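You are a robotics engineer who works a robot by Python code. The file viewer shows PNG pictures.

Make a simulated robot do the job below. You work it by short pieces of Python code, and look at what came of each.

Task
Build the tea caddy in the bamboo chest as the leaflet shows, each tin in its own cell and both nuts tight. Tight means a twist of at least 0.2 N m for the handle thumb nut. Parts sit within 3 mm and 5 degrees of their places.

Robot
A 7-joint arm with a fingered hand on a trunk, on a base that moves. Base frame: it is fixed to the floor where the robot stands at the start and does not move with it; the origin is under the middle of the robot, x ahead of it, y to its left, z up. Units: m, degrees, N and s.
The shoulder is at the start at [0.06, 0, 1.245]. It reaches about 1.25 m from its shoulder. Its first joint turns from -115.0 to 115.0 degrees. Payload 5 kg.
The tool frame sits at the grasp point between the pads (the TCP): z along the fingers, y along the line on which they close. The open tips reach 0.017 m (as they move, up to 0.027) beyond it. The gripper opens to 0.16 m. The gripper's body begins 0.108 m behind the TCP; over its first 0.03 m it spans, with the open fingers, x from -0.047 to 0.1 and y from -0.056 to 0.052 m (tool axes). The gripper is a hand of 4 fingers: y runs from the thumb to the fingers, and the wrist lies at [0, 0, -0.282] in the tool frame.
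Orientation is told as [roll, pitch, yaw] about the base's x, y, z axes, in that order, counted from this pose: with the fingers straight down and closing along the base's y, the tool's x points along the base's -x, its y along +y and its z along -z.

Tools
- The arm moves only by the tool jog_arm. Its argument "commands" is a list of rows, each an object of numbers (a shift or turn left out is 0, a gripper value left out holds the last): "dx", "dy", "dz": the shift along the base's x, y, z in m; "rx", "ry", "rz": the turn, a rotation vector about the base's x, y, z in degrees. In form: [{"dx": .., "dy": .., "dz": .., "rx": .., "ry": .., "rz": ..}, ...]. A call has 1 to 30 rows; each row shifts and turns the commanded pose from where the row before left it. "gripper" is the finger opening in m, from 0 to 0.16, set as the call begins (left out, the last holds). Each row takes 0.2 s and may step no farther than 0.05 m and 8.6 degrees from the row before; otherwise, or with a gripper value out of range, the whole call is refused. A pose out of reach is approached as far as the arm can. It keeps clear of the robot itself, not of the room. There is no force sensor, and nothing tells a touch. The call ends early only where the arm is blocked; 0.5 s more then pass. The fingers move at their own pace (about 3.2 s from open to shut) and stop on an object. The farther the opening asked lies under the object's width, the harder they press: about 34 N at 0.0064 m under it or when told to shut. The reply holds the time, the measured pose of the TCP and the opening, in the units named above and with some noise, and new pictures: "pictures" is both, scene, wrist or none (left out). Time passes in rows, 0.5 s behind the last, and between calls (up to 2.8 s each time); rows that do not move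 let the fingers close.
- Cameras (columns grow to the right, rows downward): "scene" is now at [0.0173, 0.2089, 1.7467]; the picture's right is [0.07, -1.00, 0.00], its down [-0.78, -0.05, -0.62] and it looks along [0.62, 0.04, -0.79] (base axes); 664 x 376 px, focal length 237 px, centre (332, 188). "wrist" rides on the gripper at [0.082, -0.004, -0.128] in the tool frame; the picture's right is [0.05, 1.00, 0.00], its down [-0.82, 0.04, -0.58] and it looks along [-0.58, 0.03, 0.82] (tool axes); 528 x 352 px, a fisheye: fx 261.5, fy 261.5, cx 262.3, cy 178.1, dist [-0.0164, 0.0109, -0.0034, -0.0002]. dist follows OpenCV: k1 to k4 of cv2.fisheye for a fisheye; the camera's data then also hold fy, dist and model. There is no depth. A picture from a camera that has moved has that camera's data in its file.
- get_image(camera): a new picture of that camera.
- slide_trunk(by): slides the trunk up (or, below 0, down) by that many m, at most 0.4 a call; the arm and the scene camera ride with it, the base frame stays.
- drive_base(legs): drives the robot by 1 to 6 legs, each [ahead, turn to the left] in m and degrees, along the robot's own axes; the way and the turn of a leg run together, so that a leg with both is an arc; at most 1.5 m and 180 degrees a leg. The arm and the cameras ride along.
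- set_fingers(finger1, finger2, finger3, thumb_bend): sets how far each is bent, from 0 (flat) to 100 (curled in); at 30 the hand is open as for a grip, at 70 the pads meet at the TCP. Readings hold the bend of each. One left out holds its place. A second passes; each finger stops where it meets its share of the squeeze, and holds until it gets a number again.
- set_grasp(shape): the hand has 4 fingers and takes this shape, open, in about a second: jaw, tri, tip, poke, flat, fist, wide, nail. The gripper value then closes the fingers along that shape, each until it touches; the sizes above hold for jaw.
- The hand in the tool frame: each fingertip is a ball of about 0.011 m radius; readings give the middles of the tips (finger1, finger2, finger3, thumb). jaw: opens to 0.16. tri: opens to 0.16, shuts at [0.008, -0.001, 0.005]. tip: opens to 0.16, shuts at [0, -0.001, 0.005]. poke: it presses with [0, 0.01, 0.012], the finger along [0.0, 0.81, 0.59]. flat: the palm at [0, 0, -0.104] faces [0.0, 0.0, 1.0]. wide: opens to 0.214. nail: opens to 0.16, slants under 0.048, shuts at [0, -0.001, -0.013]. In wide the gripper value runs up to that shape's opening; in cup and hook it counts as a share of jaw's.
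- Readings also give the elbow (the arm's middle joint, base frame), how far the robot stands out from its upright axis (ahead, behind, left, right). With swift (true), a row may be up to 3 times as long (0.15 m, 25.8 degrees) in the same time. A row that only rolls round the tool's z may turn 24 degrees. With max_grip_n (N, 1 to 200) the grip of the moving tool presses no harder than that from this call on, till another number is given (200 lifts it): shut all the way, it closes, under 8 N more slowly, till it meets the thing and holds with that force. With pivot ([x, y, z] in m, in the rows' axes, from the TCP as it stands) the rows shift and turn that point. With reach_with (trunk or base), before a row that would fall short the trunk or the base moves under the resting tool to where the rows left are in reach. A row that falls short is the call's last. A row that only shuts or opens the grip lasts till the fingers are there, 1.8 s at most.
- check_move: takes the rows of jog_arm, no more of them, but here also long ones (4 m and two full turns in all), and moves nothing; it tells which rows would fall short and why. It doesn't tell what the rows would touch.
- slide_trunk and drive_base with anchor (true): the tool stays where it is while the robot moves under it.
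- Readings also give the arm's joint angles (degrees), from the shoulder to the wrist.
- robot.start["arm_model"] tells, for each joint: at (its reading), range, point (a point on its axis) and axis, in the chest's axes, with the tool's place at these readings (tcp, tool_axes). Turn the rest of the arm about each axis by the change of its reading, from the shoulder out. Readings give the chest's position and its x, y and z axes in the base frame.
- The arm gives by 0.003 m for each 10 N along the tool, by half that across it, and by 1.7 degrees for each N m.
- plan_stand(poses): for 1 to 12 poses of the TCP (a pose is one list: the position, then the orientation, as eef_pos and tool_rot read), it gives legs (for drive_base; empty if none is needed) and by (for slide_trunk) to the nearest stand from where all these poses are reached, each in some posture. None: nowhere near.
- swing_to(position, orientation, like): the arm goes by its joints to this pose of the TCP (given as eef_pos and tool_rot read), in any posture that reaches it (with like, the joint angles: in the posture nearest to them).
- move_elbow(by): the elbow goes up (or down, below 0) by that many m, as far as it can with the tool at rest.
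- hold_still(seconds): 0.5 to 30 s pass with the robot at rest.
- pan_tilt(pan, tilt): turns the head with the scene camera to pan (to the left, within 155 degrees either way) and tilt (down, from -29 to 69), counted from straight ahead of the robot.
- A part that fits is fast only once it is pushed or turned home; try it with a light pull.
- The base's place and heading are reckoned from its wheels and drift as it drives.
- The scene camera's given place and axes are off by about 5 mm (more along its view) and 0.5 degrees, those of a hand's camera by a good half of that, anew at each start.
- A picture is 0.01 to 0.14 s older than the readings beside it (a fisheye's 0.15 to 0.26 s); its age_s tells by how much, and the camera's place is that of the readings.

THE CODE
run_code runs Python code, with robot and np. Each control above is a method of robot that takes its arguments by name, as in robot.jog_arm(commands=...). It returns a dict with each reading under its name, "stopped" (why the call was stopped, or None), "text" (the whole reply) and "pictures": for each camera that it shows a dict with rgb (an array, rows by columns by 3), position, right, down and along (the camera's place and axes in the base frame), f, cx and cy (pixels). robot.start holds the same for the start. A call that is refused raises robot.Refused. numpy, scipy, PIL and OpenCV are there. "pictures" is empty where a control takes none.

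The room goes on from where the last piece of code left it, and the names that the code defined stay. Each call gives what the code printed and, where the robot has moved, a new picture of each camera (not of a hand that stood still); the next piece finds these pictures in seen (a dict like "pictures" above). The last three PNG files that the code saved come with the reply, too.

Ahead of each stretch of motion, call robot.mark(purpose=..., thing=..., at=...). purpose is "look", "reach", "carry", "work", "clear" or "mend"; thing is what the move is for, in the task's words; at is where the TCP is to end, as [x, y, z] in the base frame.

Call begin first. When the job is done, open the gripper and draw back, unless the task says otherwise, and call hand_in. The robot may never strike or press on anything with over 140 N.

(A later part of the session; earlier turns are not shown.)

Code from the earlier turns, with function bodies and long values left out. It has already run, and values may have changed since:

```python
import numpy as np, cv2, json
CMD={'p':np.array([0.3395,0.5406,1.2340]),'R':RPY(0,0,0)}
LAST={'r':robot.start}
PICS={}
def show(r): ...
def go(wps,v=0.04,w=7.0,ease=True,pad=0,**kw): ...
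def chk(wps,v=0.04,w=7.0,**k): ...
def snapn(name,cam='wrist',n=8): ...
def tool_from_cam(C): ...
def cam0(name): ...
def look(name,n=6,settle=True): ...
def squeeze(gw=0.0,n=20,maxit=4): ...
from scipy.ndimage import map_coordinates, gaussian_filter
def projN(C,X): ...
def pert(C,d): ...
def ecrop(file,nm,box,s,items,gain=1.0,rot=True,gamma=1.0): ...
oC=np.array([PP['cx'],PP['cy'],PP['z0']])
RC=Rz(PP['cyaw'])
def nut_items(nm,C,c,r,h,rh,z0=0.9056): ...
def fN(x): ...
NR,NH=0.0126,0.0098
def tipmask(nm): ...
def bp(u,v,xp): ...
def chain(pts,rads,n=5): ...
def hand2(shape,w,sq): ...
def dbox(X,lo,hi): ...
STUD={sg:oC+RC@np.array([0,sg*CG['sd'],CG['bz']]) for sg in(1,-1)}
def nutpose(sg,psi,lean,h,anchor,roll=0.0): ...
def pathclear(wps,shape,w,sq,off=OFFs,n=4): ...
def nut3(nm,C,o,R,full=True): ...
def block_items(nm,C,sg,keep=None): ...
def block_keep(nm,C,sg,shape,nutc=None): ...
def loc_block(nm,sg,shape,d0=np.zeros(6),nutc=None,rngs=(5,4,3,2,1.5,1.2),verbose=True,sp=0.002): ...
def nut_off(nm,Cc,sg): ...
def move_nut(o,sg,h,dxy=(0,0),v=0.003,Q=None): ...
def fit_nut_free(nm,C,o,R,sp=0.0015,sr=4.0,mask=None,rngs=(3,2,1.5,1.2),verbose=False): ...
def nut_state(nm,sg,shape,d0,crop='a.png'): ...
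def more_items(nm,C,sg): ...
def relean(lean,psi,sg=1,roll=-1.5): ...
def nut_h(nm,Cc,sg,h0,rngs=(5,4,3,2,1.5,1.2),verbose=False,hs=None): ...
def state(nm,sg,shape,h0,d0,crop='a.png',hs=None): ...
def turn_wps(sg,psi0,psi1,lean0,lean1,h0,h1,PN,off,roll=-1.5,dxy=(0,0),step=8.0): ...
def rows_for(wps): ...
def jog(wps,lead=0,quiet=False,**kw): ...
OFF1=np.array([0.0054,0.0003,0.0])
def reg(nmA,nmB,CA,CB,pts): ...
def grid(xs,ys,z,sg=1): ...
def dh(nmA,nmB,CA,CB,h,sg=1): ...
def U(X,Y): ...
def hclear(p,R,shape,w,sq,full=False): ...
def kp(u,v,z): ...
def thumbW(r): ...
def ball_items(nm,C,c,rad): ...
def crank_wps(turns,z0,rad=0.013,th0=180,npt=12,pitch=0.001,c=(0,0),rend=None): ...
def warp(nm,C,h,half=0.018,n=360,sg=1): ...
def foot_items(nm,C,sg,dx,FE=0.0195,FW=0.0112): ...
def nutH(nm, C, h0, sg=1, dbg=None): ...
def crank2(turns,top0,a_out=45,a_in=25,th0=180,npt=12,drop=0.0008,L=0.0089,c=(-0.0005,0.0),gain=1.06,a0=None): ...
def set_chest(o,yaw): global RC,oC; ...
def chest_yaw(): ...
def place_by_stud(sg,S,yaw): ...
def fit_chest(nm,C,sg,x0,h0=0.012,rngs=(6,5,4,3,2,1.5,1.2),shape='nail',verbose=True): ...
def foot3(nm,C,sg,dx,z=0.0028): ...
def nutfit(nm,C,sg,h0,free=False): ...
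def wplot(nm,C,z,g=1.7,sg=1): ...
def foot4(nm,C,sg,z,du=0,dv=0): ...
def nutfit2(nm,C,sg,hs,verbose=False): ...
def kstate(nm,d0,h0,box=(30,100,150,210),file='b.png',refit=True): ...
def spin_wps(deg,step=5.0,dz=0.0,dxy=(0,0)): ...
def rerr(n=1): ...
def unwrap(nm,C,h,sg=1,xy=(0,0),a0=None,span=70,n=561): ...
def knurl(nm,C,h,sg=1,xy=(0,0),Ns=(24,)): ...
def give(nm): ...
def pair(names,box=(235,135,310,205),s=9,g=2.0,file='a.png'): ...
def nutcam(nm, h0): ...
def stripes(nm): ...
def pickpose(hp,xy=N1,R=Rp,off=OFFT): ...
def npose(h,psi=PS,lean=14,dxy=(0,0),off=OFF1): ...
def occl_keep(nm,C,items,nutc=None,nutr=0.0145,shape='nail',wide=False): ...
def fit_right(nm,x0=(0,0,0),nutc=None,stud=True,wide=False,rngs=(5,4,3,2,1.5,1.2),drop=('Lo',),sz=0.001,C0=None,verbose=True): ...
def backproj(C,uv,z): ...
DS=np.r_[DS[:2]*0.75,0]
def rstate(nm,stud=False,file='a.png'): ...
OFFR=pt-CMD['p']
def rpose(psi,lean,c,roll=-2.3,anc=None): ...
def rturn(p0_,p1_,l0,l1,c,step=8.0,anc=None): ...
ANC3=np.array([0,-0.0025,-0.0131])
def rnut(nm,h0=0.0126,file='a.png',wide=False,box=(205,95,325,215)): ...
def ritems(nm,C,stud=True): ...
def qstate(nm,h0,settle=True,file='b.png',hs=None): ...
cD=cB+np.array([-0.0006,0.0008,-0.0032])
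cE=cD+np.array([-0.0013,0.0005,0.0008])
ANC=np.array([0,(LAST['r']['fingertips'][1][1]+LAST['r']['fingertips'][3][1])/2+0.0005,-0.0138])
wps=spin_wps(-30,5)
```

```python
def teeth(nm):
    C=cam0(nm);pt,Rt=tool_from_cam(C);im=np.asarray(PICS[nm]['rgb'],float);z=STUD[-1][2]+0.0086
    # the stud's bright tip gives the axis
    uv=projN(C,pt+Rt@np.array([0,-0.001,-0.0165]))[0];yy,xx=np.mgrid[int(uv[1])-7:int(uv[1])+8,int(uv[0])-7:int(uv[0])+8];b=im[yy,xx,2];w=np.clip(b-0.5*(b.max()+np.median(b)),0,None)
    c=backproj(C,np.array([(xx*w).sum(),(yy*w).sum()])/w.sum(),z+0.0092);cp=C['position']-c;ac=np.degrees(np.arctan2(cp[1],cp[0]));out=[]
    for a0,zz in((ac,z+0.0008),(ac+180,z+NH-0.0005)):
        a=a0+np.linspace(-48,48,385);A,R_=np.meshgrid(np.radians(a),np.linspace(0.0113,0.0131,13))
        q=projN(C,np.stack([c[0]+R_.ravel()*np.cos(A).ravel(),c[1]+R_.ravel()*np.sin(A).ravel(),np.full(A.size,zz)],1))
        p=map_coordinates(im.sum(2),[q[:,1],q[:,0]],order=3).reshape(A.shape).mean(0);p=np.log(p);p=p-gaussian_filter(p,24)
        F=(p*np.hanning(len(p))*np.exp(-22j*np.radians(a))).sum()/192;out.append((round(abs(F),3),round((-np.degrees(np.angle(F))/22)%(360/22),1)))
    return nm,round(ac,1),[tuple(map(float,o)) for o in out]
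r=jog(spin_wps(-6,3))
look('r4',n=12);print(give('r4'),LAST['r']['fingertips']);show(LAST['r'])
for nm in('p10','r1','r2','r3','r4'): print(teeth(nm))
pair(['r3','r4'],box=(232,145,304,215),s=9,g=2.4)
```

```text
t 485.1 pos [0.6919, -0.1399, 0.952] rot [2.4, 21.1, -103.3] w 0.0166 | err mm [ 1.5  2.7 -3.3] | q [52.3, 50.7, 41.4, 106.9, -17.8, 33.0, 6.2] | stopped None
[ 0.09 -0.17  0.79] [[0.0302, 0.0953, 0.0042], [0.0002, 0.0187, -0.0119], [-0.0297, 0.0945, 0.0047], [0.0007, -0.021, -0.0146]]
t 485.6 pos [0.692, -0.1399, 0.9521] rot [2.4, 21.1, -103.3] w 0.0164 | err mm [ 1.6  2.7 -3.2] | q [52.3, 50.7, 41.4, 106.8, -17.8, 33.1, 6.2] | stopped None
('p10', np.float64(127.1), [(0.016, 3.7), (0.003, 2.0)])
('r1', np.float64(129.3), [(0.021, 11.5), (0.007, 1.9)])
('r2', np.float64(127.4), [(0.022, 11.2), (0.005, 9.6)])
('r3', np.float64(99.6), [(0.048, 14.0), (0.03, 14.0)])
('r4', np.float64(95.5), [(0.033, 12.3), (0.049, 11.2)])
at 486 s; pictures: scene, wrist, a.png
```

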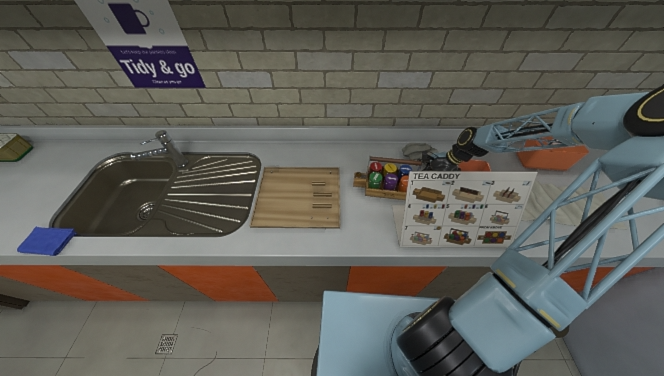

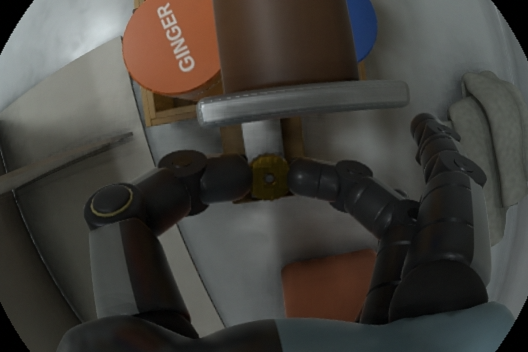

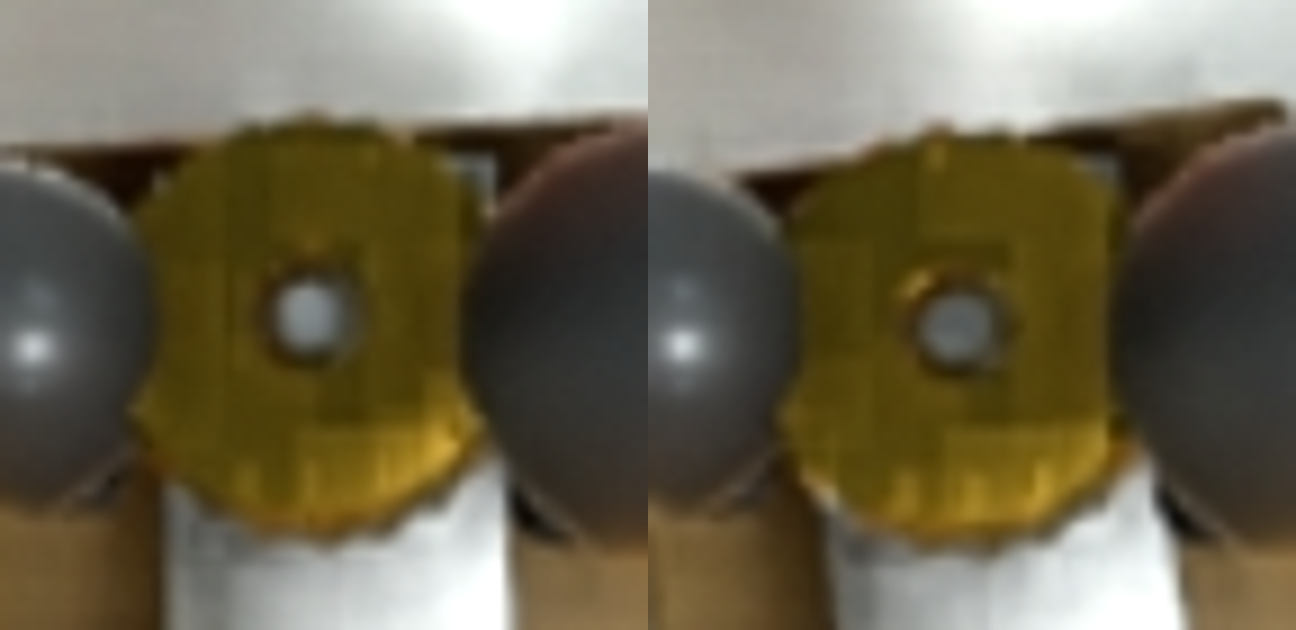

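```python
oC6,YAW6=oC.copy(),chest_yaw()
_ok=occl_keep
for nm in('r2','r3','r4'):
    set_chest(oC6,YAW6);it,Cc=fit_right(nm,(0,0,0),nutc=STUD[-1]+[0,0,0.014],stud=False,rngs=(5,4,3,2,1.5,1.2))
    pt,Rt=tool_from_cam(Cc);tp=np.array(PICS[nm]['reading']['fingertips']);print(np.round(((pt+tp@Rt.T-STUD[-1])@RC-DS)[[1,3]]*1000,1).tolist())
ecrop('a.png','r4',(130,60,400,230),4,it,gain=2.0)
pair(['r3','r4'],box=(236,148,304,172),s=12,g=3.0,file='b.png')
```

```text
r2/t+ 9/10 0.21~0.46 | r2/w+ 11/11 -0.11~0.39 | r2/f+ 6/6 -0.40~0.22 | r2/t- 14/14 -0.72~0.76 | r2/w- 14/14 -0.04~0.24 | r2/r- 7/7 -0.06~0.08 | r2/f- 10/10 0.35~0.15 | r2/te 3/3 0.22~0.09
shift [-0.   -0.   -0.    0.18] sd [0.04 0.04 0.05 0.16] stud [ 0.6926 -0.1451  0.9472] yaw -4.23
[[18.0, 8.8, 15.5], [-20.2, -9.9, 15.9]]
r3/t+ 9/10 0.27~0.24 | r3/f+ 9/9 -0.56~0.43 | r3/t- 8/8 -0.35~0.20 | r3/w- 9/9 0.12~0.51 | r3/r- 2/5 -0.60~0.41 | r3/f- 8/8 0.55~0.26 | r3/te 4/4 0.41~0.46
shift [ 0.98 -0.41  1.47 -1.9 ] sd [0.07 0.11 0.12 0.22] stud [ 0.6936 -0.1456  0.9472] yaw -2.76
[[18.9, -1.9, 13.8], [-20.0, 1.5, 14.8]]
r4/t+ 10/10 0.31~0.76 | r4/f+ 8/8 -0.05~0.12 | r4/t- 6/6 -0.80~0.18 | r4/w- 7/7 0.11~0.28 | r4/r- 5/5 0.01~0.26 | r4/f- 7/7 0.29~0.14 | r4/te 4/4 0.18~0.13
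shift [-0.73 -0.57  0.59  0.27] sd [0.07 0.11 0.13 0.18] stud [ 0.6919 -0.1457  0.9472] yaw -3.64
[[19.6, -3.6, 16.3], [-19.6, 3.1, 17.4]]
at 486 s; pictures: a.png, b.png
```

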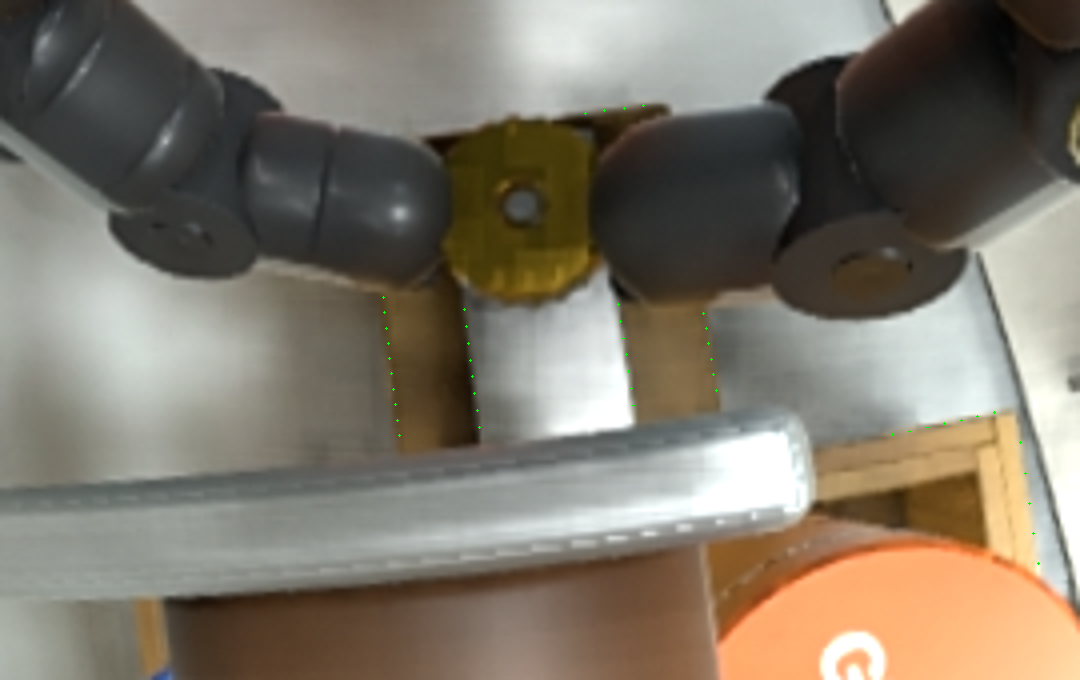

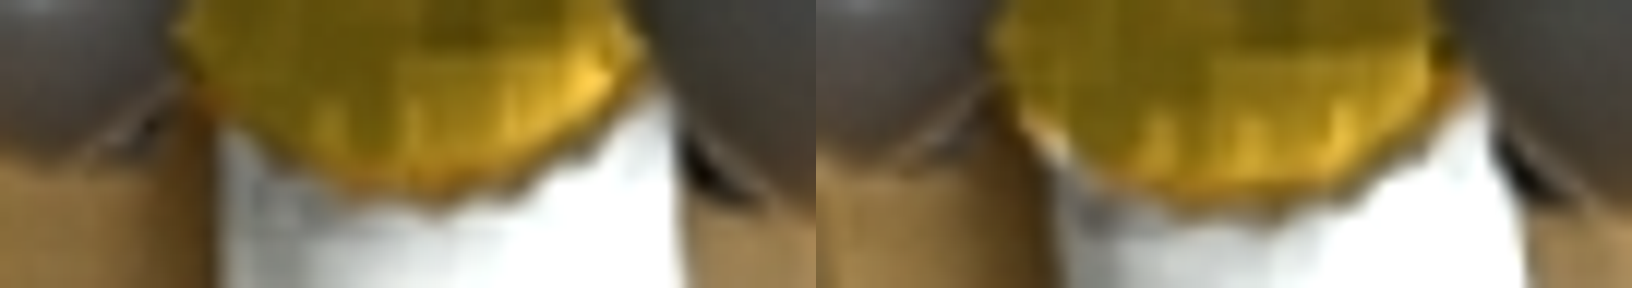

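```python
set_chest(oC6,YAW6)
wps=spin_wps(20,7,dz=0.0005)
robot.mark(purpose='work',thing='second brass thumb nut: tighten',at=wps[-1][0].round(4).tolist())
r=jog(wps,lead=2,gripper=0.031)
r=squeeze(0.0,34);snapn('r5',n=12);print(give('r5'),teeth('r5'))
r=jog(spin_wps(-7,2.4));look('r6',n=12);print(give('r6'),teeth('r6'),LAST['r']['fingertips'][1::2]);show(LAST['r'])
pair(['r5','r6'],box=(232,145,304,215),s=9,g=2.4)
```

```text
t 487.9 pos [0.6894, -0.1391, 0.954] rot [2.3, 21.2, -84.1] w 0.032 | err mm [ 0.6  2.5 -1.8] | q [52.8, 54.5, 45.0, 101.6, -22.3, 44.1, -8.2] | stopped None
t 489.7 pos [0.6909, -0.1391, 0.9531] rot [2.2, 21.1, -84.3] w 0.0186 | err mm [ 2.1  2.5 -2.7] | q [52.7, 54.6, 44.9, 101.6, -22.3, 44.0, -8.0] | stopped None
[[0.0306, 0.099, 0.0017], [0.0005, 0.0192, -0.0131], [-0.0297, 0.0995, 0.0031], [0.0007, -0.0231, -0.0144]]
[ 0.04  0.09 -0.12] ('r5', np.float64(113.4), [(0.033, 12.5), (0.028, 9.9)])
t 491.1 pos [0.6914, -0.1393, 0.9535] rot [2.1, 21.1, -91.0] w 0.018 | err mm [ 2.   2.6 -2.3] | q [53.1, 53.5, 44.4, 103.3, -21.4, 40.6, -2.6] | stopped None
[0.13 0.26 0.29] ('r6', np.float64(106.8), [(0.045, 12.6), (0.026, 10.4)]) [[0.0003, 0.0184, -0.0117], [0.0007, -0.0231, -0.0144]]
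t 491.6 pos [0.6913, -0.1393, 0.9535] rot [2.1, 21.1, -91.0] w 0.018 | err mm [ 1.9  2.6 -2.3] | q [53.2, 53.6, 44.4, 103.3, -21.4, 40.6, -2.6] | stopped None
at 492 s; pictures: scene, wrist, a.png
```

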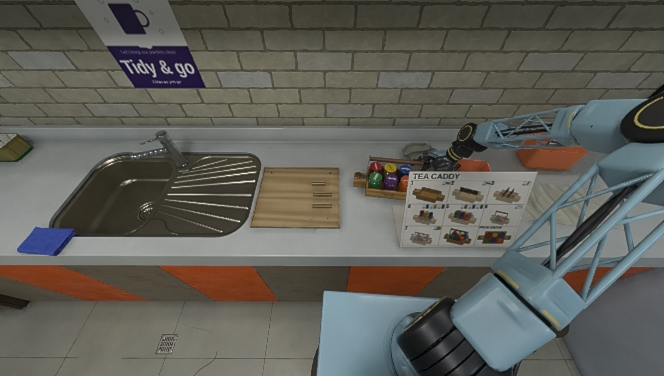

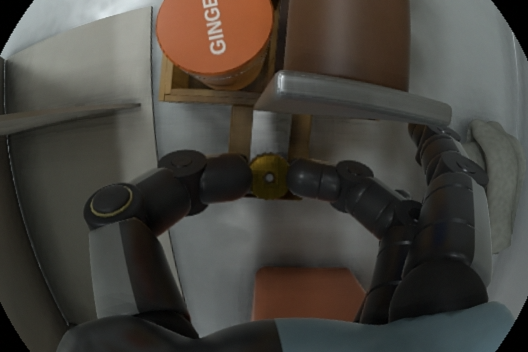

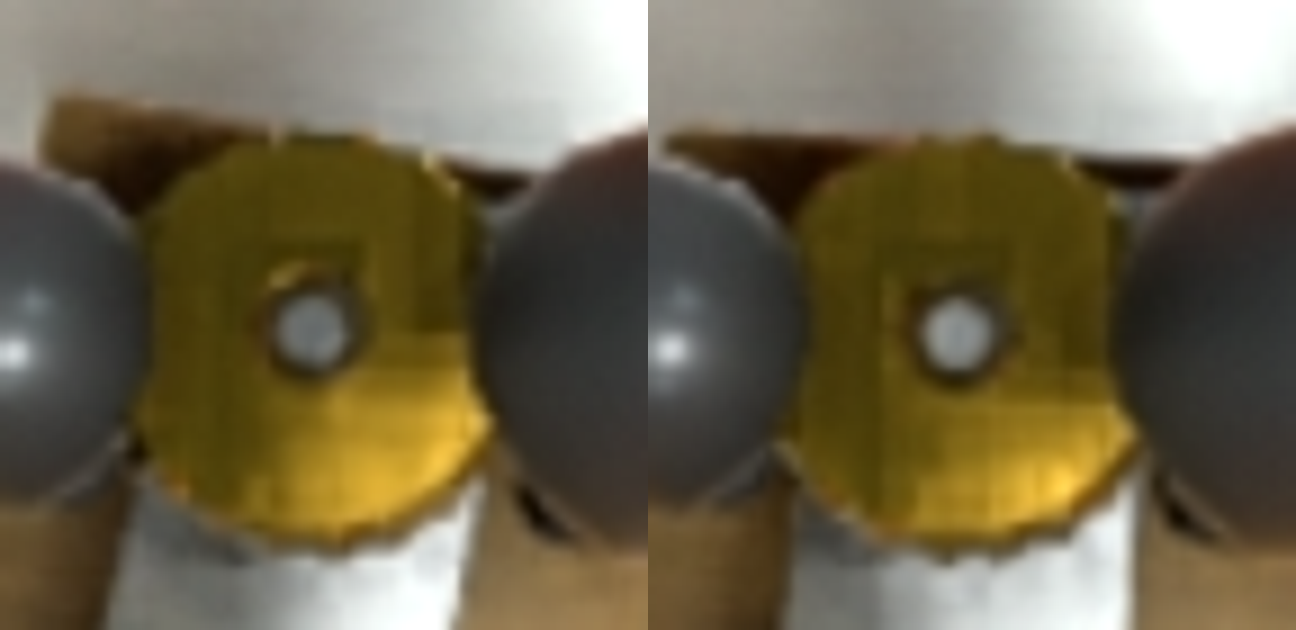

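```python
def padgap(nm):
    im=np.asarray(PICS[nm]['rgb'],float);y=(im[...,0]-im[...,2])/(im[...,0]+im[...,2]+5);out=[]
    for v in range(176,182):
        xs=np.linspace(240,298,581);p=map_coordinates(y,[np.full(len(xs),v),xs],order=1)
        L=xs[:230][np.argmax(p[:230]>0.33)];R_=xs[::-1][:230][np.argmax(p[::-1][:230]>0.33)];out.append(R_-L)
    return round(float(np.min(out)),2)
r=squeeze(0.0,200);snapn('r7',n=12);print(give('r7'),teeth('r7'))
for nm in('p3','p4','p8','r2','r3','r4','r5','r6','r7'): print(nm,padgap(nm),PICS[nm]['reading']['width'])
```

```text
t 492.4 pos [0.6913, -0.1393, 0.9535] rot [2.1, 21.1, -91.0] w 0.018 | err mm [ 1.9  2.6 -2.3] | q [53.2, 53.6, 44.4, 103.3, -21.4, 40.6, -2.6] | stopped None
[[0.0298, 0.0957, 0.0038], [0.0003, 0.0184, -0.0117], [-0.0303, 0.0965, 0.0042], [0.0007, -0.0231, -0.0144]]
[0.13 0.27 0.3 ] ('r7', np.float64(106.9), [(0.041, 12.7), (0.033, 10.2)])
p3 38.7 0.0202
p4 38.9 0.019
p8 38.4 0.0185
r2 38.6 0.0175
r3 34.3 0.0167
r4 34.8 0.0164
r5 35.7 0.0186
r6 33.9 0.018
r7 34.0 0.018
at 492 s; pictures: scene, wrist
```

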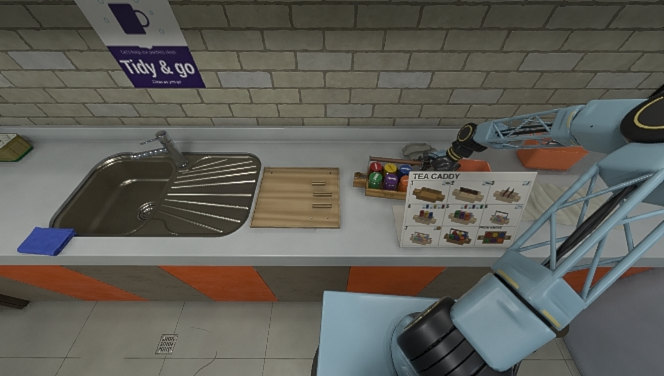

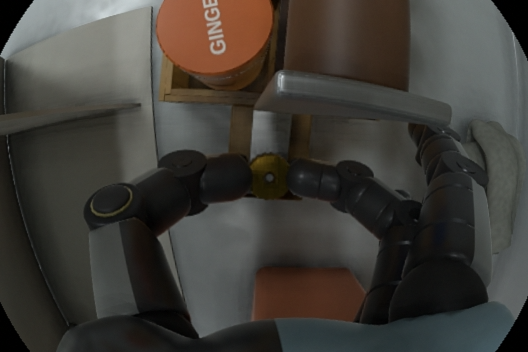

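```python
r=jog(spin_wps(-5,2.5));look('r8',n=12);print(give('r8'),teeth('r8'),padgap('r8'),LAST['r']['fingertips'][1::2]);show(LAST['r'])
pair(['r7','r8'],box=(232,145,304,215),s=9,g=2.4)
```

```text
t 493.1 pos [0.6911, -0.1391, 0.9524] rot [2.1, 21.2, -96.0] w 0.0178 | err mm [ 1.3  3.  -3.4] | q [53.0, 52.6, 43.3, 104.5, -19.9, 37.9, 0.9] | stopped None
[0.21 0.13 0.32] ('r8', np.float64(102.1), [(0.055, 12.0), (0.034, 9.3)]) 33.5 [[-0.0008, 0.0182, -0.0129], [0.0007, -0.0231, -0.0144]]
t 493.6 pos [0.6911, -0.1392, 0.9524] rot [2.1, 21.2, -96.0] w 0.0178 | err mm [ 1.3  2.9 -3.4] | q [53.0, 52.6, 43.3, 104.5, -20.0, 37.9, 0.8] | stopped None
at 494 s; pictures: scene, wrist, a.png
```

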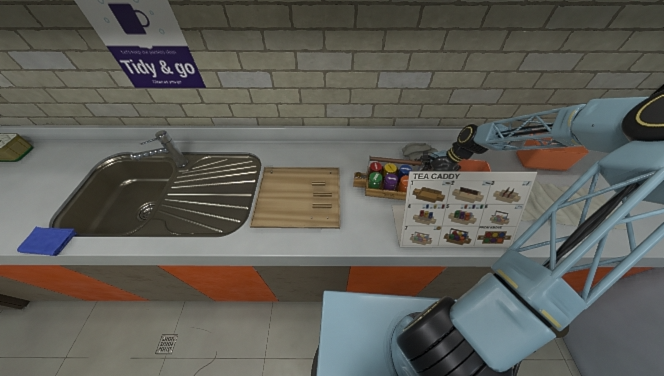

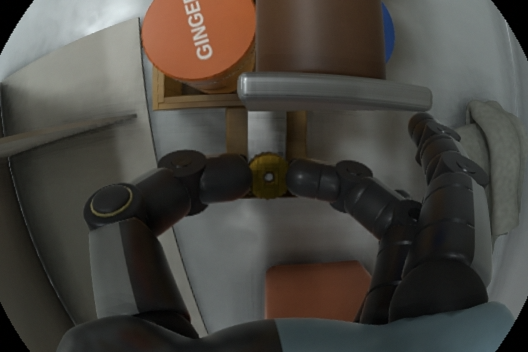

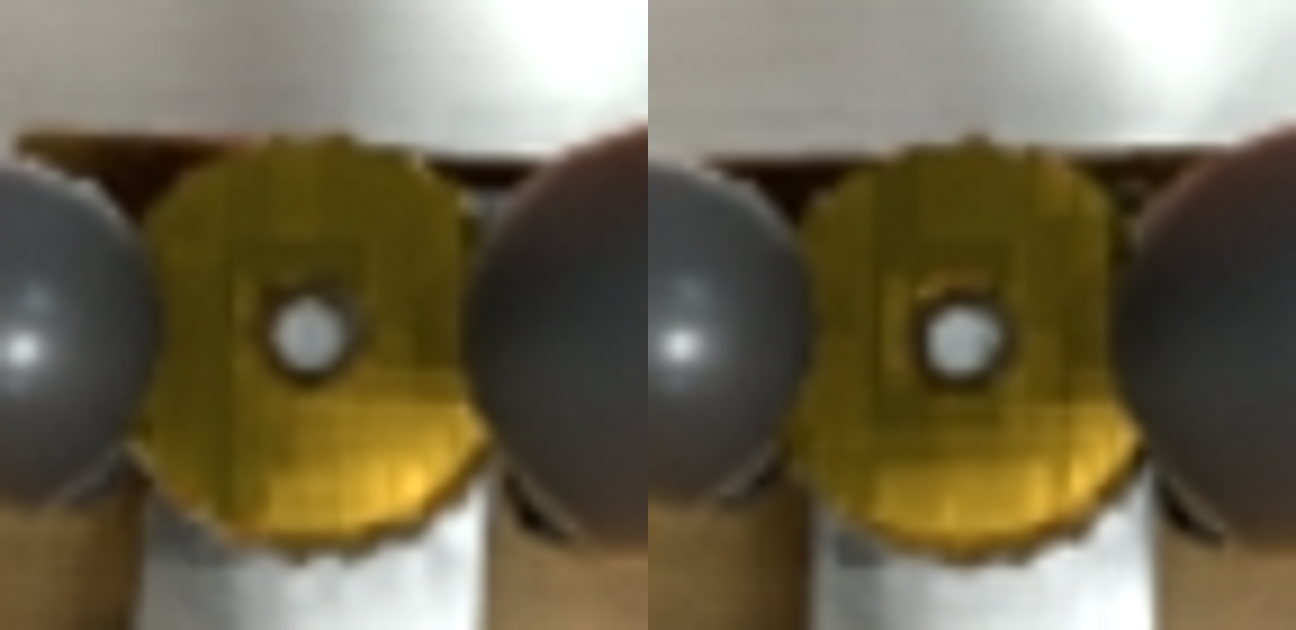

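```python
p0=CMD['p'].copy()
r=jog([(p0+[0,0,0.0015],CMD['R']),(p0+[0,0,0.0028],CMD['R'])],lead=2,gripper=0.03)
r=squeeze(0.0,200);snapn('r9',n=12);print(give('r9'),teeth('r9'),padgap('r9'))
r=jog(spin_wps(-8,2.7));look('r10',n=12);print(give('r10'),teeth('r10'),padgap('r10'),LAST['r']['fingertips'][1::2]);show(LAST['r'])
pair(['r9','r10'],box=(232,145,304,215),s=9,g=2.4)
```

```text
t 495.8 pos [0.6914, -0.1392, 0.9555] rot [2.0, 21.3, -96.2] w 0.03 | err mm [ 1.6  2.9 -3.1] | q [53.1, 52.2, 43.5, 104.6, -19.7, 38.1, 0.9] | stopped None
t 497.6 pos [0.6919, -0.1395, 0.9573] rot [1.9, 21.2, -96.2] w 0.0156 | err mm [ 2.1  2.6 -1.3] | q [53.1, 52.2, 43.5, 104.5, -19.6, 38.3, 1.0] | stopped None
[[0.0309, 0.1, 0.0021], [0.0004, 0.0178, -0.0121], [-0.0305, 0.1003, 0.0021], [-0.0003, -0.0217, -0.0137]]
[ 0.21  0.28 -0.02] ('r9', np.float64(100.7), [(0.041, 10.7), (0.027, 11.0)]) 31.3
t 498.6 pos [0.6922, -0.1398, 0.9573] rot [2.3, 20.9, -104.0] w 0.0155 | err mm [ 1.8  2.8 -1.3] | q [52.4, 50.1, 41.5, 107.0, -17.6, 33.2, 6.7] | stopped None
[-0.1  -0.11  0.22] ('r10', np.float64(94.9), [(0.033, 5.8), (0.019, 5.4)]) 30.8 [[0.0004, 0.0178, -0.0121], [-0.0005, -0.0201, -0.0142]]
t 499.1 pos [0.6921, -0.1398, 0.9573] rot [2.3, 21.0, -104.0] w 0.0154 | err mm [ 1.7  2.8 -1.3] | q [52.4, 50.1, 41.5, 107.0, -17.7, 33.2, 6.7] | stopped None
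at 499 s; pictures: scene, wrist, a.png
```

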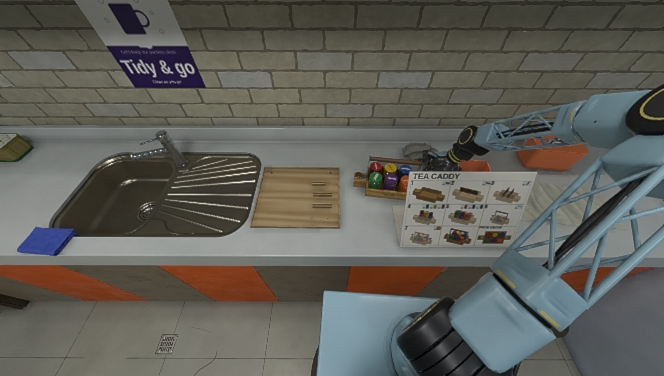

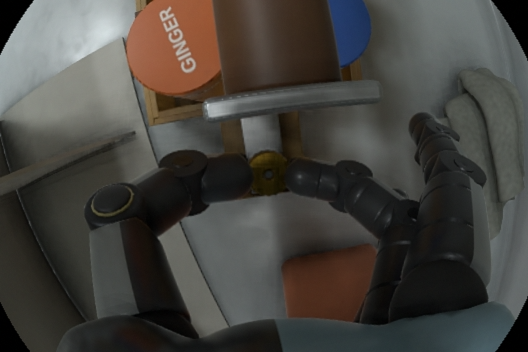

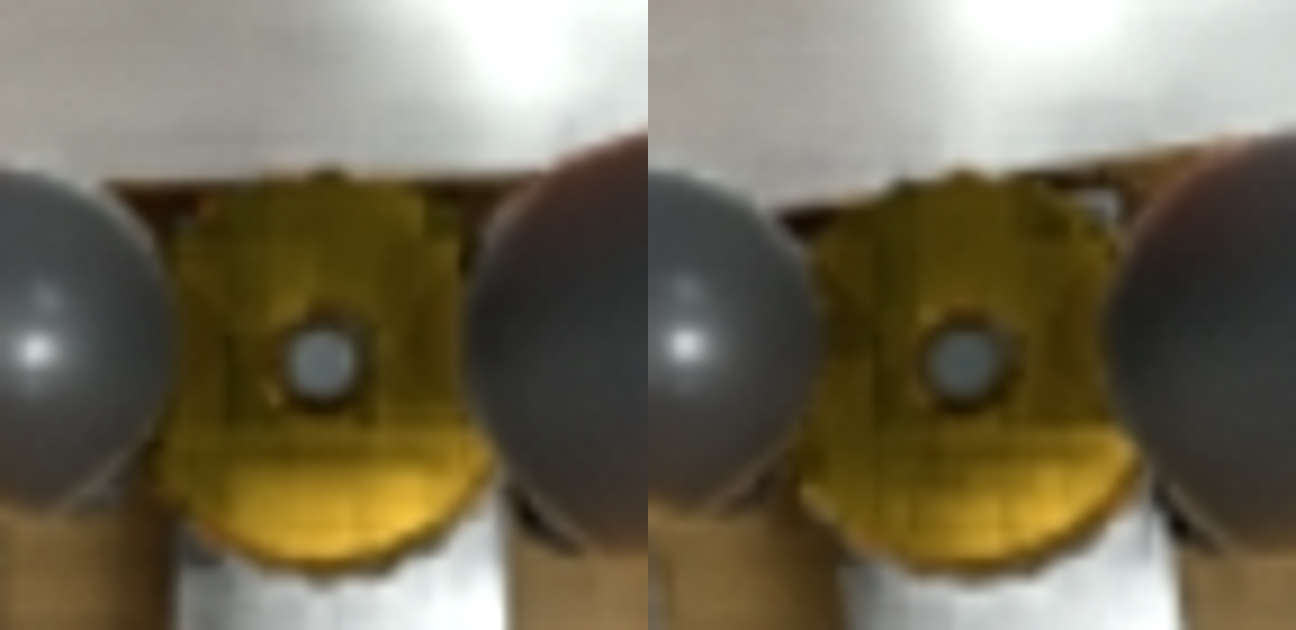

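```python
wps=spin_wps(32,8);print(pathclear(wps,'nail',0.031,False,off=OFFR))
r=jog(wps,lead=2,gripper=0.03)
r=squeeze(0.0,200);snapn('s0',n=12);print(give('s0'),teeth('s0'),padgap('s0'))
for i in range(1,5):
    r=jog(spin_wps(-7.5,2.5),quiet=True);LAST['r']=r;nm='s%d'%i;snapn(nm,n=12);print(give(nm),teeth(nm),padgap(nm),r['fingertips'][1::2],np.round((np.array(r['eef_pos'])-CMD['p'])*1000,1),r['tool_rot'])
pair(['s0','s2','s4'],box=(232,145,304,215),s=7,g=2.4)
```

```text
[('block', 9), ('block', 9), ('block', 8), ('block', 8)]
t 502.4 pos [0.6891, -0.1388, 0.9559] rot [1.9, 20.9, -72.3] w 0.0307 | err mm [ 1.4  2.5 -2.7] | q [52.6, 56.7, 47.5, 98.5, -26.0, 51.1, -16.0] | stopped None
t 504.2 pos [0.6883, -0.1383, 0.9577] rot [2.0, 20.9, -72.2] w 0.0164 | err mm [ 0.6  3.  -0.9] | q [52.6, 56.6, 47.5, 98.5, -26.0, 51.1, -16.1] | stopped None
[[0.0302, 0.101, 0.0001], [-0.0007, 0.0184, -0.0115], [-0.0296, 0.1014, 0.0024], [0.0001, -0.0209, -0.0141]]
[-0.14  0.25  0.11] ('s0', np.float64(124.9), [(0.035, 7.6), (0.024, 4.6)]) 31.9
[-0.22  0.07  0.52] ('s1', np.float64(118.5), [(0.048, 3.3), (0.024, 9.8)]) 32.0 [[-0.0007, 0.0184, -0.0115], [0.0001, -0.0209, -0.0141]] [0.3 2.2 0.2] [2.2, 20.7, -79.1]
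[-0.31 -0.2   0.8 ] ('s2', np.float64(112.3), [(0.038, 12.3), (0.034, 7.1)]) 31.5 [[-0.0007, 0.0184, -0.0115], [0.0001, -0.0209, -0.0141]] [ 1.4  3.  -0.8] [2.5, 20.6, -86.4]
[ 0.05 -0.04  0.76] ('s3', np.float64(105.0), [(0.035, 7.7), (0.019, 4.4)]) 31.7 [[-0.0007, 0.0184, -0.0115], [0.0001, -0.0209, -0.0141]] [ 1.3  2.2 -0.8] [2.2, 21.0, -93.8]
[-0.03 -0.19  0.83] ('s4', np.float64(98.0), [(0.04, 0.9), (0.018, 16.0)]) 31.8 [[-0.0007, 0.0184, -0.0115], [0.0001, -0.0209, -0.0141]] [ 1.   3.7 -1.4] [2.4, 21.0, -101.2]
at 508 s; pictures: scene, wrist, a.png
```

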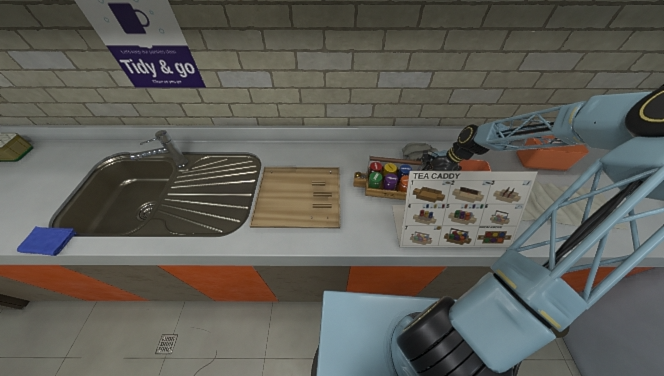

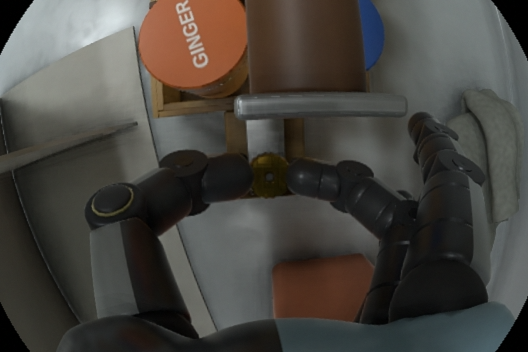

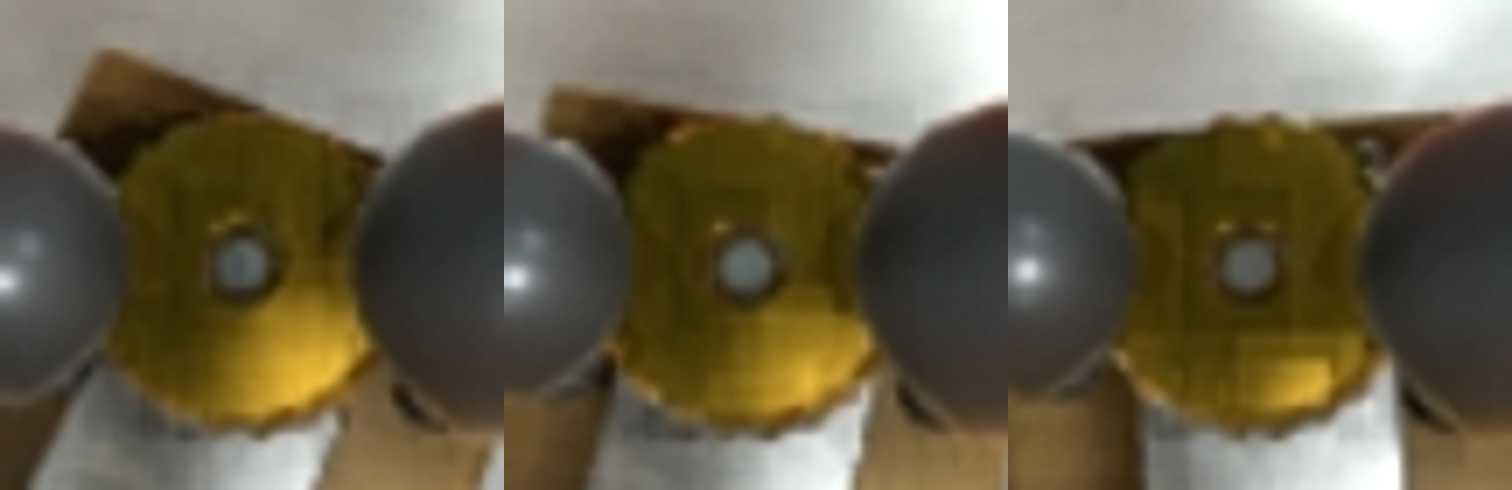

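```python
set_chest(oC6,YAW6)
for nm in('s0','s4'):
    set_chest(oC6,YAW6);it,Cc=fit_right(nm,(0,0,0 if nm=='s0' else -2),nutc=STUD[-1]+[0,0,0.014],stud=False,rngs=(6,5,4,3,2,1.5,1.2))
    pt,Rt=tool_from_cam(Cc);tp=np.array(PICS[nm]['reading']['fingertips']);print(np.round(((pt+tp@Rt.T-STUD[-1])@RC-DS)[[1,3]]*1000,1).tolist(),STUD[1],oC)
oC7,YAW7=oC.copy(),chest_yaw()
ecrop('a.png','s4',(130,0,400,230),4,it+more_items('s4',Cc,-1),gain=2.0)
cN=CMD['p']+CMD['R']@ANC
def lpose(psi,lean,h,dxy=(0,0),roll=-2.0):
    p,R=nutpose(1,psi,lean,h,ANC,roll);return (p-OFF1+RC@np.r_[dxy,0],R)
w1=rpose(-3,21,cN+[0,-0.002,0.025],anc=ANC);w2=rpose(4,16,cN+[0.005,-0.016,0.10],anc=ANC);w3=rpose(8,8,cN+[0.01,0.0,0.165],anc=ANC)
w4=lpose(18,10,0.185,(0.01,0));w5=lpose(20,18,0.11,(0.003,0.016));w6=lpose(22,22,0.06,(0,0.003));w7=lpose(22,22,0.034)
wps=[w1,w2,w3,w4,w5,w6,w7];print(pathclear(wps,'nail',0.04,False,off=OFF1,n=8));chk(wps)
```

```text
s0/t+ 9/10 0.49~0.50 | s0/w+ 10/10 0.02~0.25 | s0/f+ 7/7 -0.07~0.14 | s0/t- 14/14 -0.69~0.21 | s0/w- 14/14 -0.05~0.30 | s0/r- 7/7 0.16~0.15 | s0/f- 10/10 0.47~0.15 | s0/te 3/3 0.13~0.09
shift [-0.36 -0.38 -0.07 -0.17] sd [0.05 0.04 0.05 0.17] stud [ 0.6922 -0.1455  0.9472] yaw -4.31
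[[18.0, 6.6, 19.9], [-18.6, -8.0, 21.2]] [0.7131 0.1313 0.9472] [ 0.7027 -0.0071  0.9011]
s4/t+ 7/8 0.74~0.08 | s4/f+ 7/7 -0.45~0.23 | s4/t- 5/5 -0.34~0.26 | s4/w- 13/13 0.08~0.37 | s4/r- 5/5 0.05~0.14 | s4/f- 6/6 0.04~0.15 | s4/te 2/2 1.13~0.09
shift [ 0.29 -0.79 -2.   -0.52] sd [0.1  0.15 0.18 0.28] stud [ 0.6929 -0.1459  0.9472] yaw -6.23
[[19.0, -1.8, 20.5], [-20.2, 2.0, 21.5]] [0.723  0.13   0.9472] [ 0.7079 -0.008   0.9011]
[('block', 14), ('tub', 25), ('upright', 39), ('upright', 44), ('upright', 25), ('upright', 18), ('upright', 16)]
9 every row is in reach
fingertips at the last pose, as now bent (base frame): [[0.806, 0.18, 0.954], [0.739, 0.138, 0.978], [0.825, 0.128, 0.978], [0.7, 0.127, 0.979]]
at 508 s; pictures: scene, wrist, a.png
```

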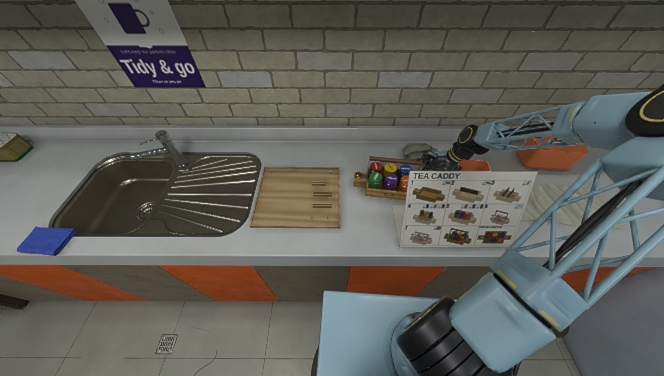

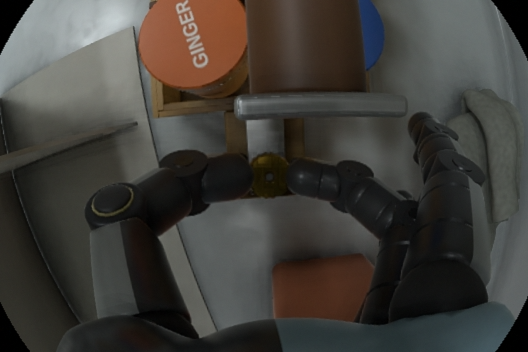

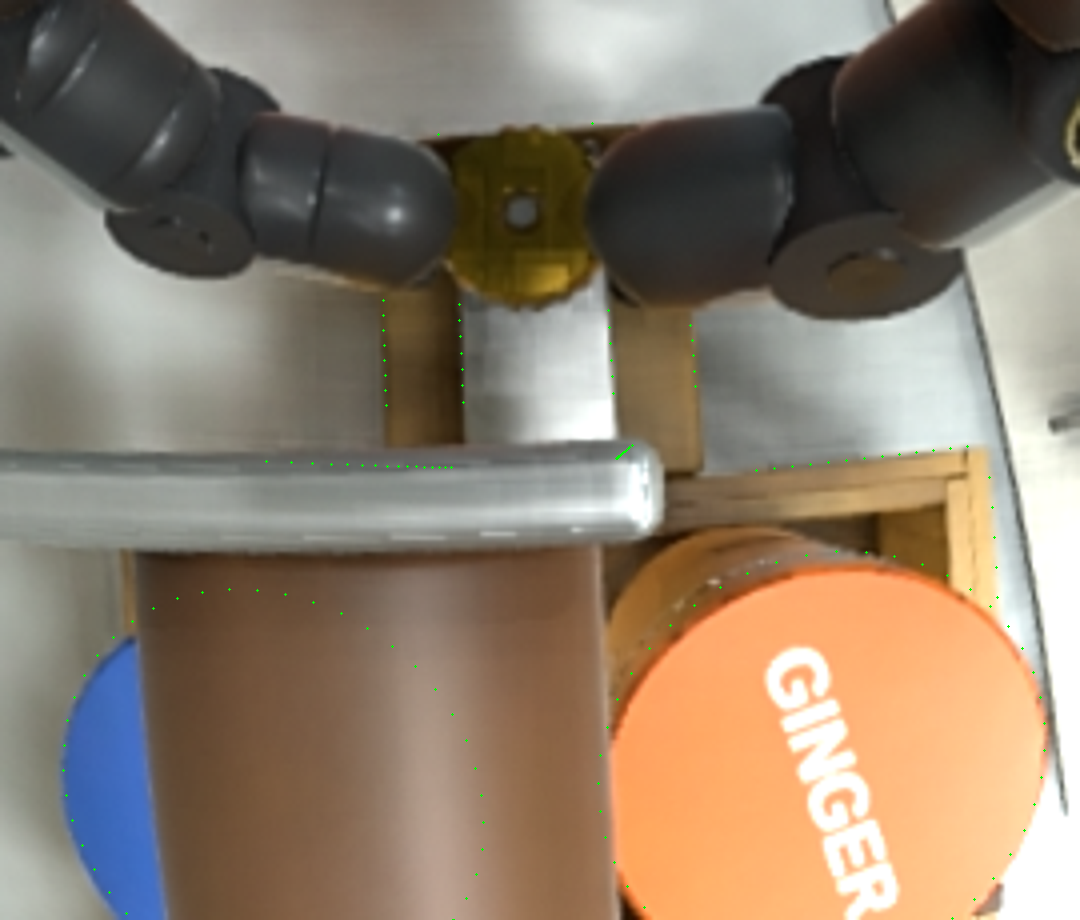

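```python
robot.mark(purpose='clear',thing='second brass thumb nut',at=w1[0].round(4).tolist())
robot.jog_arm(commands=[dict(dx=0.0)]*2+rows_for([rpose(-5,21,cN+[0,-0.0005,0.009],anc=ANC),w1]),gripper=0.038);CMD['p'],CMD['R']=w1[0].copy(),w1[1].copy()
w7=lpose(22,22,0.042)
robot.mark(purpose='reach',thing='first brass thumb nut: pinch to tighten further',at=w7[0].round(4).tolist())
r=go([w2,w3,w4,w5,w6,w7],v=0.03,w=6)
look('u1')
it,x=fit_chest('u1',pert(cam0('u1'),np.array([0.003,0.001,0,0,0.4,-0.2])),1,[0,0,0],h0=0.0085,rngs=(8,6,5,4,3,2,1.5,1.2));Cc=it[0][1]
pt,Rt=tool_from_cam(Cc);tp=np.array(PICS['u1']['reading']['fingertips']);print(np.round((pt+tp@Rt.T-STUD[1])@RC*1000,1)[[1,3]].tolist())
ecrop('a.png','u1',(140,40,400,300),4,it+more_items('u1',Cc,1)+nut3('u1',Cc,STUD[1]+[0,0,0.0083],RC),gain=1.7)
```

```text
t 514.7 pos [0.7222, 0.1289, 0.9751] rot [2.0, -22.1, -74.2] w 0.0381 | err mm [ 0.9  3.5 -1.3] | q [0.3, 45.3, 27.4, 103.1, -57.1, 51.7, 47.1] | stopped None
u1/te 6/14 -0.15~0.67 | u1/be 10/14 -0.02~0.84 | u1/t+ 0/6 0.00~0.00 | u1/v+ 5/12 0.26~0.73 | u1/wb+ 0/5 0.00~0.00 | u1/wv+ 5/5 0.09~0.10 | u1/r+ 0/5 0.00~0.00 | u1/t- 2/14 -0.57~0.37 | u1/v- 0/12 0.00~0.00 | u1/b- 7/12 -0.05~0.81 | u1/wb- 9/12 0.07~0.80 | u1/wv- 10/10 -0.25~0.14 | u1/r- 4/5 -0.72~0.57
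shift [-2.68  4.2  -3.33 -4.87  0.4  -0.09] oC [ 0.6973 -0.0026  0.9011] yaw -9.56
[[34.2, 13.1, 31.9], [-21.8, -14.4, 33.3]]
at 515 s; pictures: scene, wrist, a.png
```

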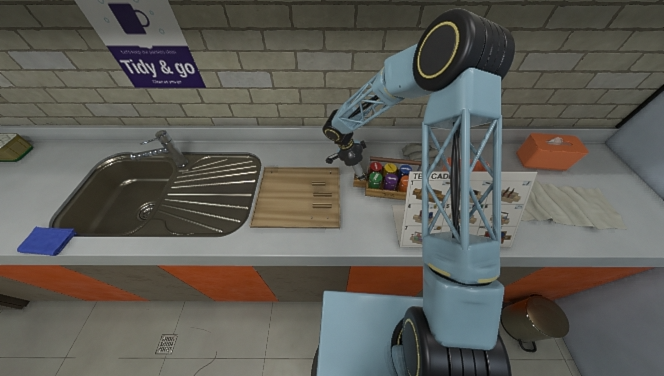

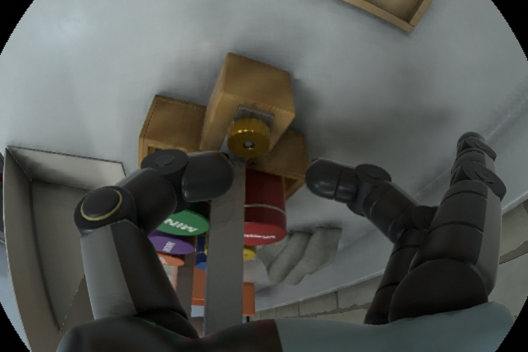

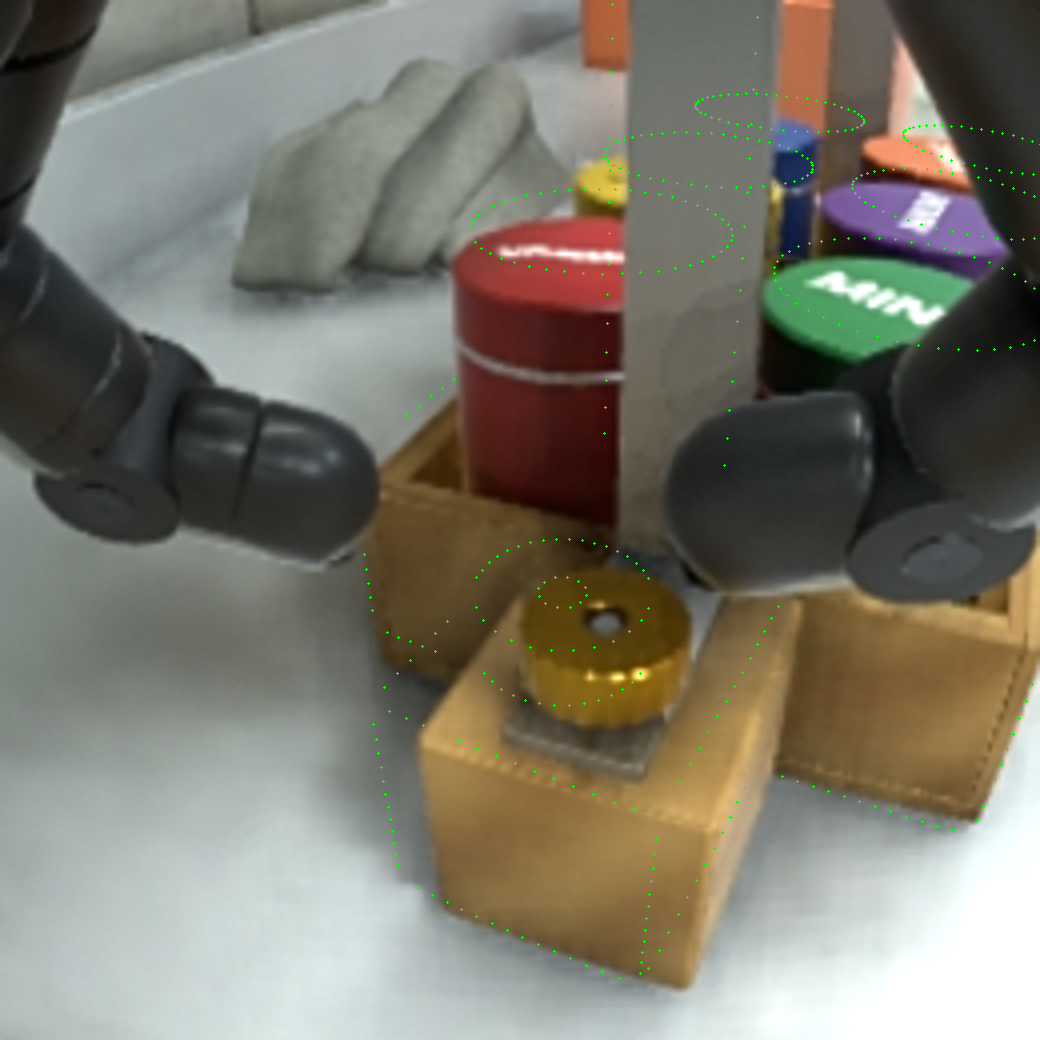

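```python
set_chest(np.array([0.7027,-0.008,oC6[2]]),-4.2)
it,x=fit_chest('u1',pert(cam0('u1'),np.array([0.003,0.001,0,0,0.4,-0.2])),1,[0,0,0],h0=0.0085,rngs=(5,4,3,2,1.5,1.2));Cc=it[0][1];oC8,YAW8=oC.copy(),chest_yaw()
pt,Rt=tool_from_cam(Cc);tp=np.array(PICS['u1']['reading']['fingertips']);W=(pt+tp@Rt.T-STUD[1])@RC;print(np.round(W*1000,1)[[1,3]].tolist(),STUD[1],pt-CMD['p'])
ecrop('a.png','u1',(140,40,400,300),4,it+more_items('u1',Cc,1)+nut3('u1',Cc,STUD[1]+[0,0,0.0083],RC),gain=1.7)
```

```text
u1/te 13/14 0.26~0.47 | u1/be 14/14 -0.21~0.12 | u1/t+ 8/8 -1.23~0.20 | u1/v+ 12/12 0.09~0.27 | u1/wb+ 5/6 0.49~0.34 | u1/wv+ 7/7 -0.67~0.09 | u1/r+ 7/7 -0.17~0.11 | u1/t- 10/14 0.26~0.57 | u1/v- 11/12 -0.27~0.70 | u1/b- 12/12 0.16~0.49 | u1/wb- 12/12 -0.17~0.16 | u1/wv- 10/10 0.52~0.17 | u1/r- 7/7 0.06~0.21
shift [ 1.09  1.14  0.19  1.2   0.22 -0.03] oC [ 0.7043 -0.0069  0.9011] yaw -4.01
[[41.4, 12.6, 38.3], [-16.9, -9.4, 39.7]] [0.714  0.1316 0.9472] [ 0.0078  0.003  -0.0019]
at 515 s; pictures: a.png
```

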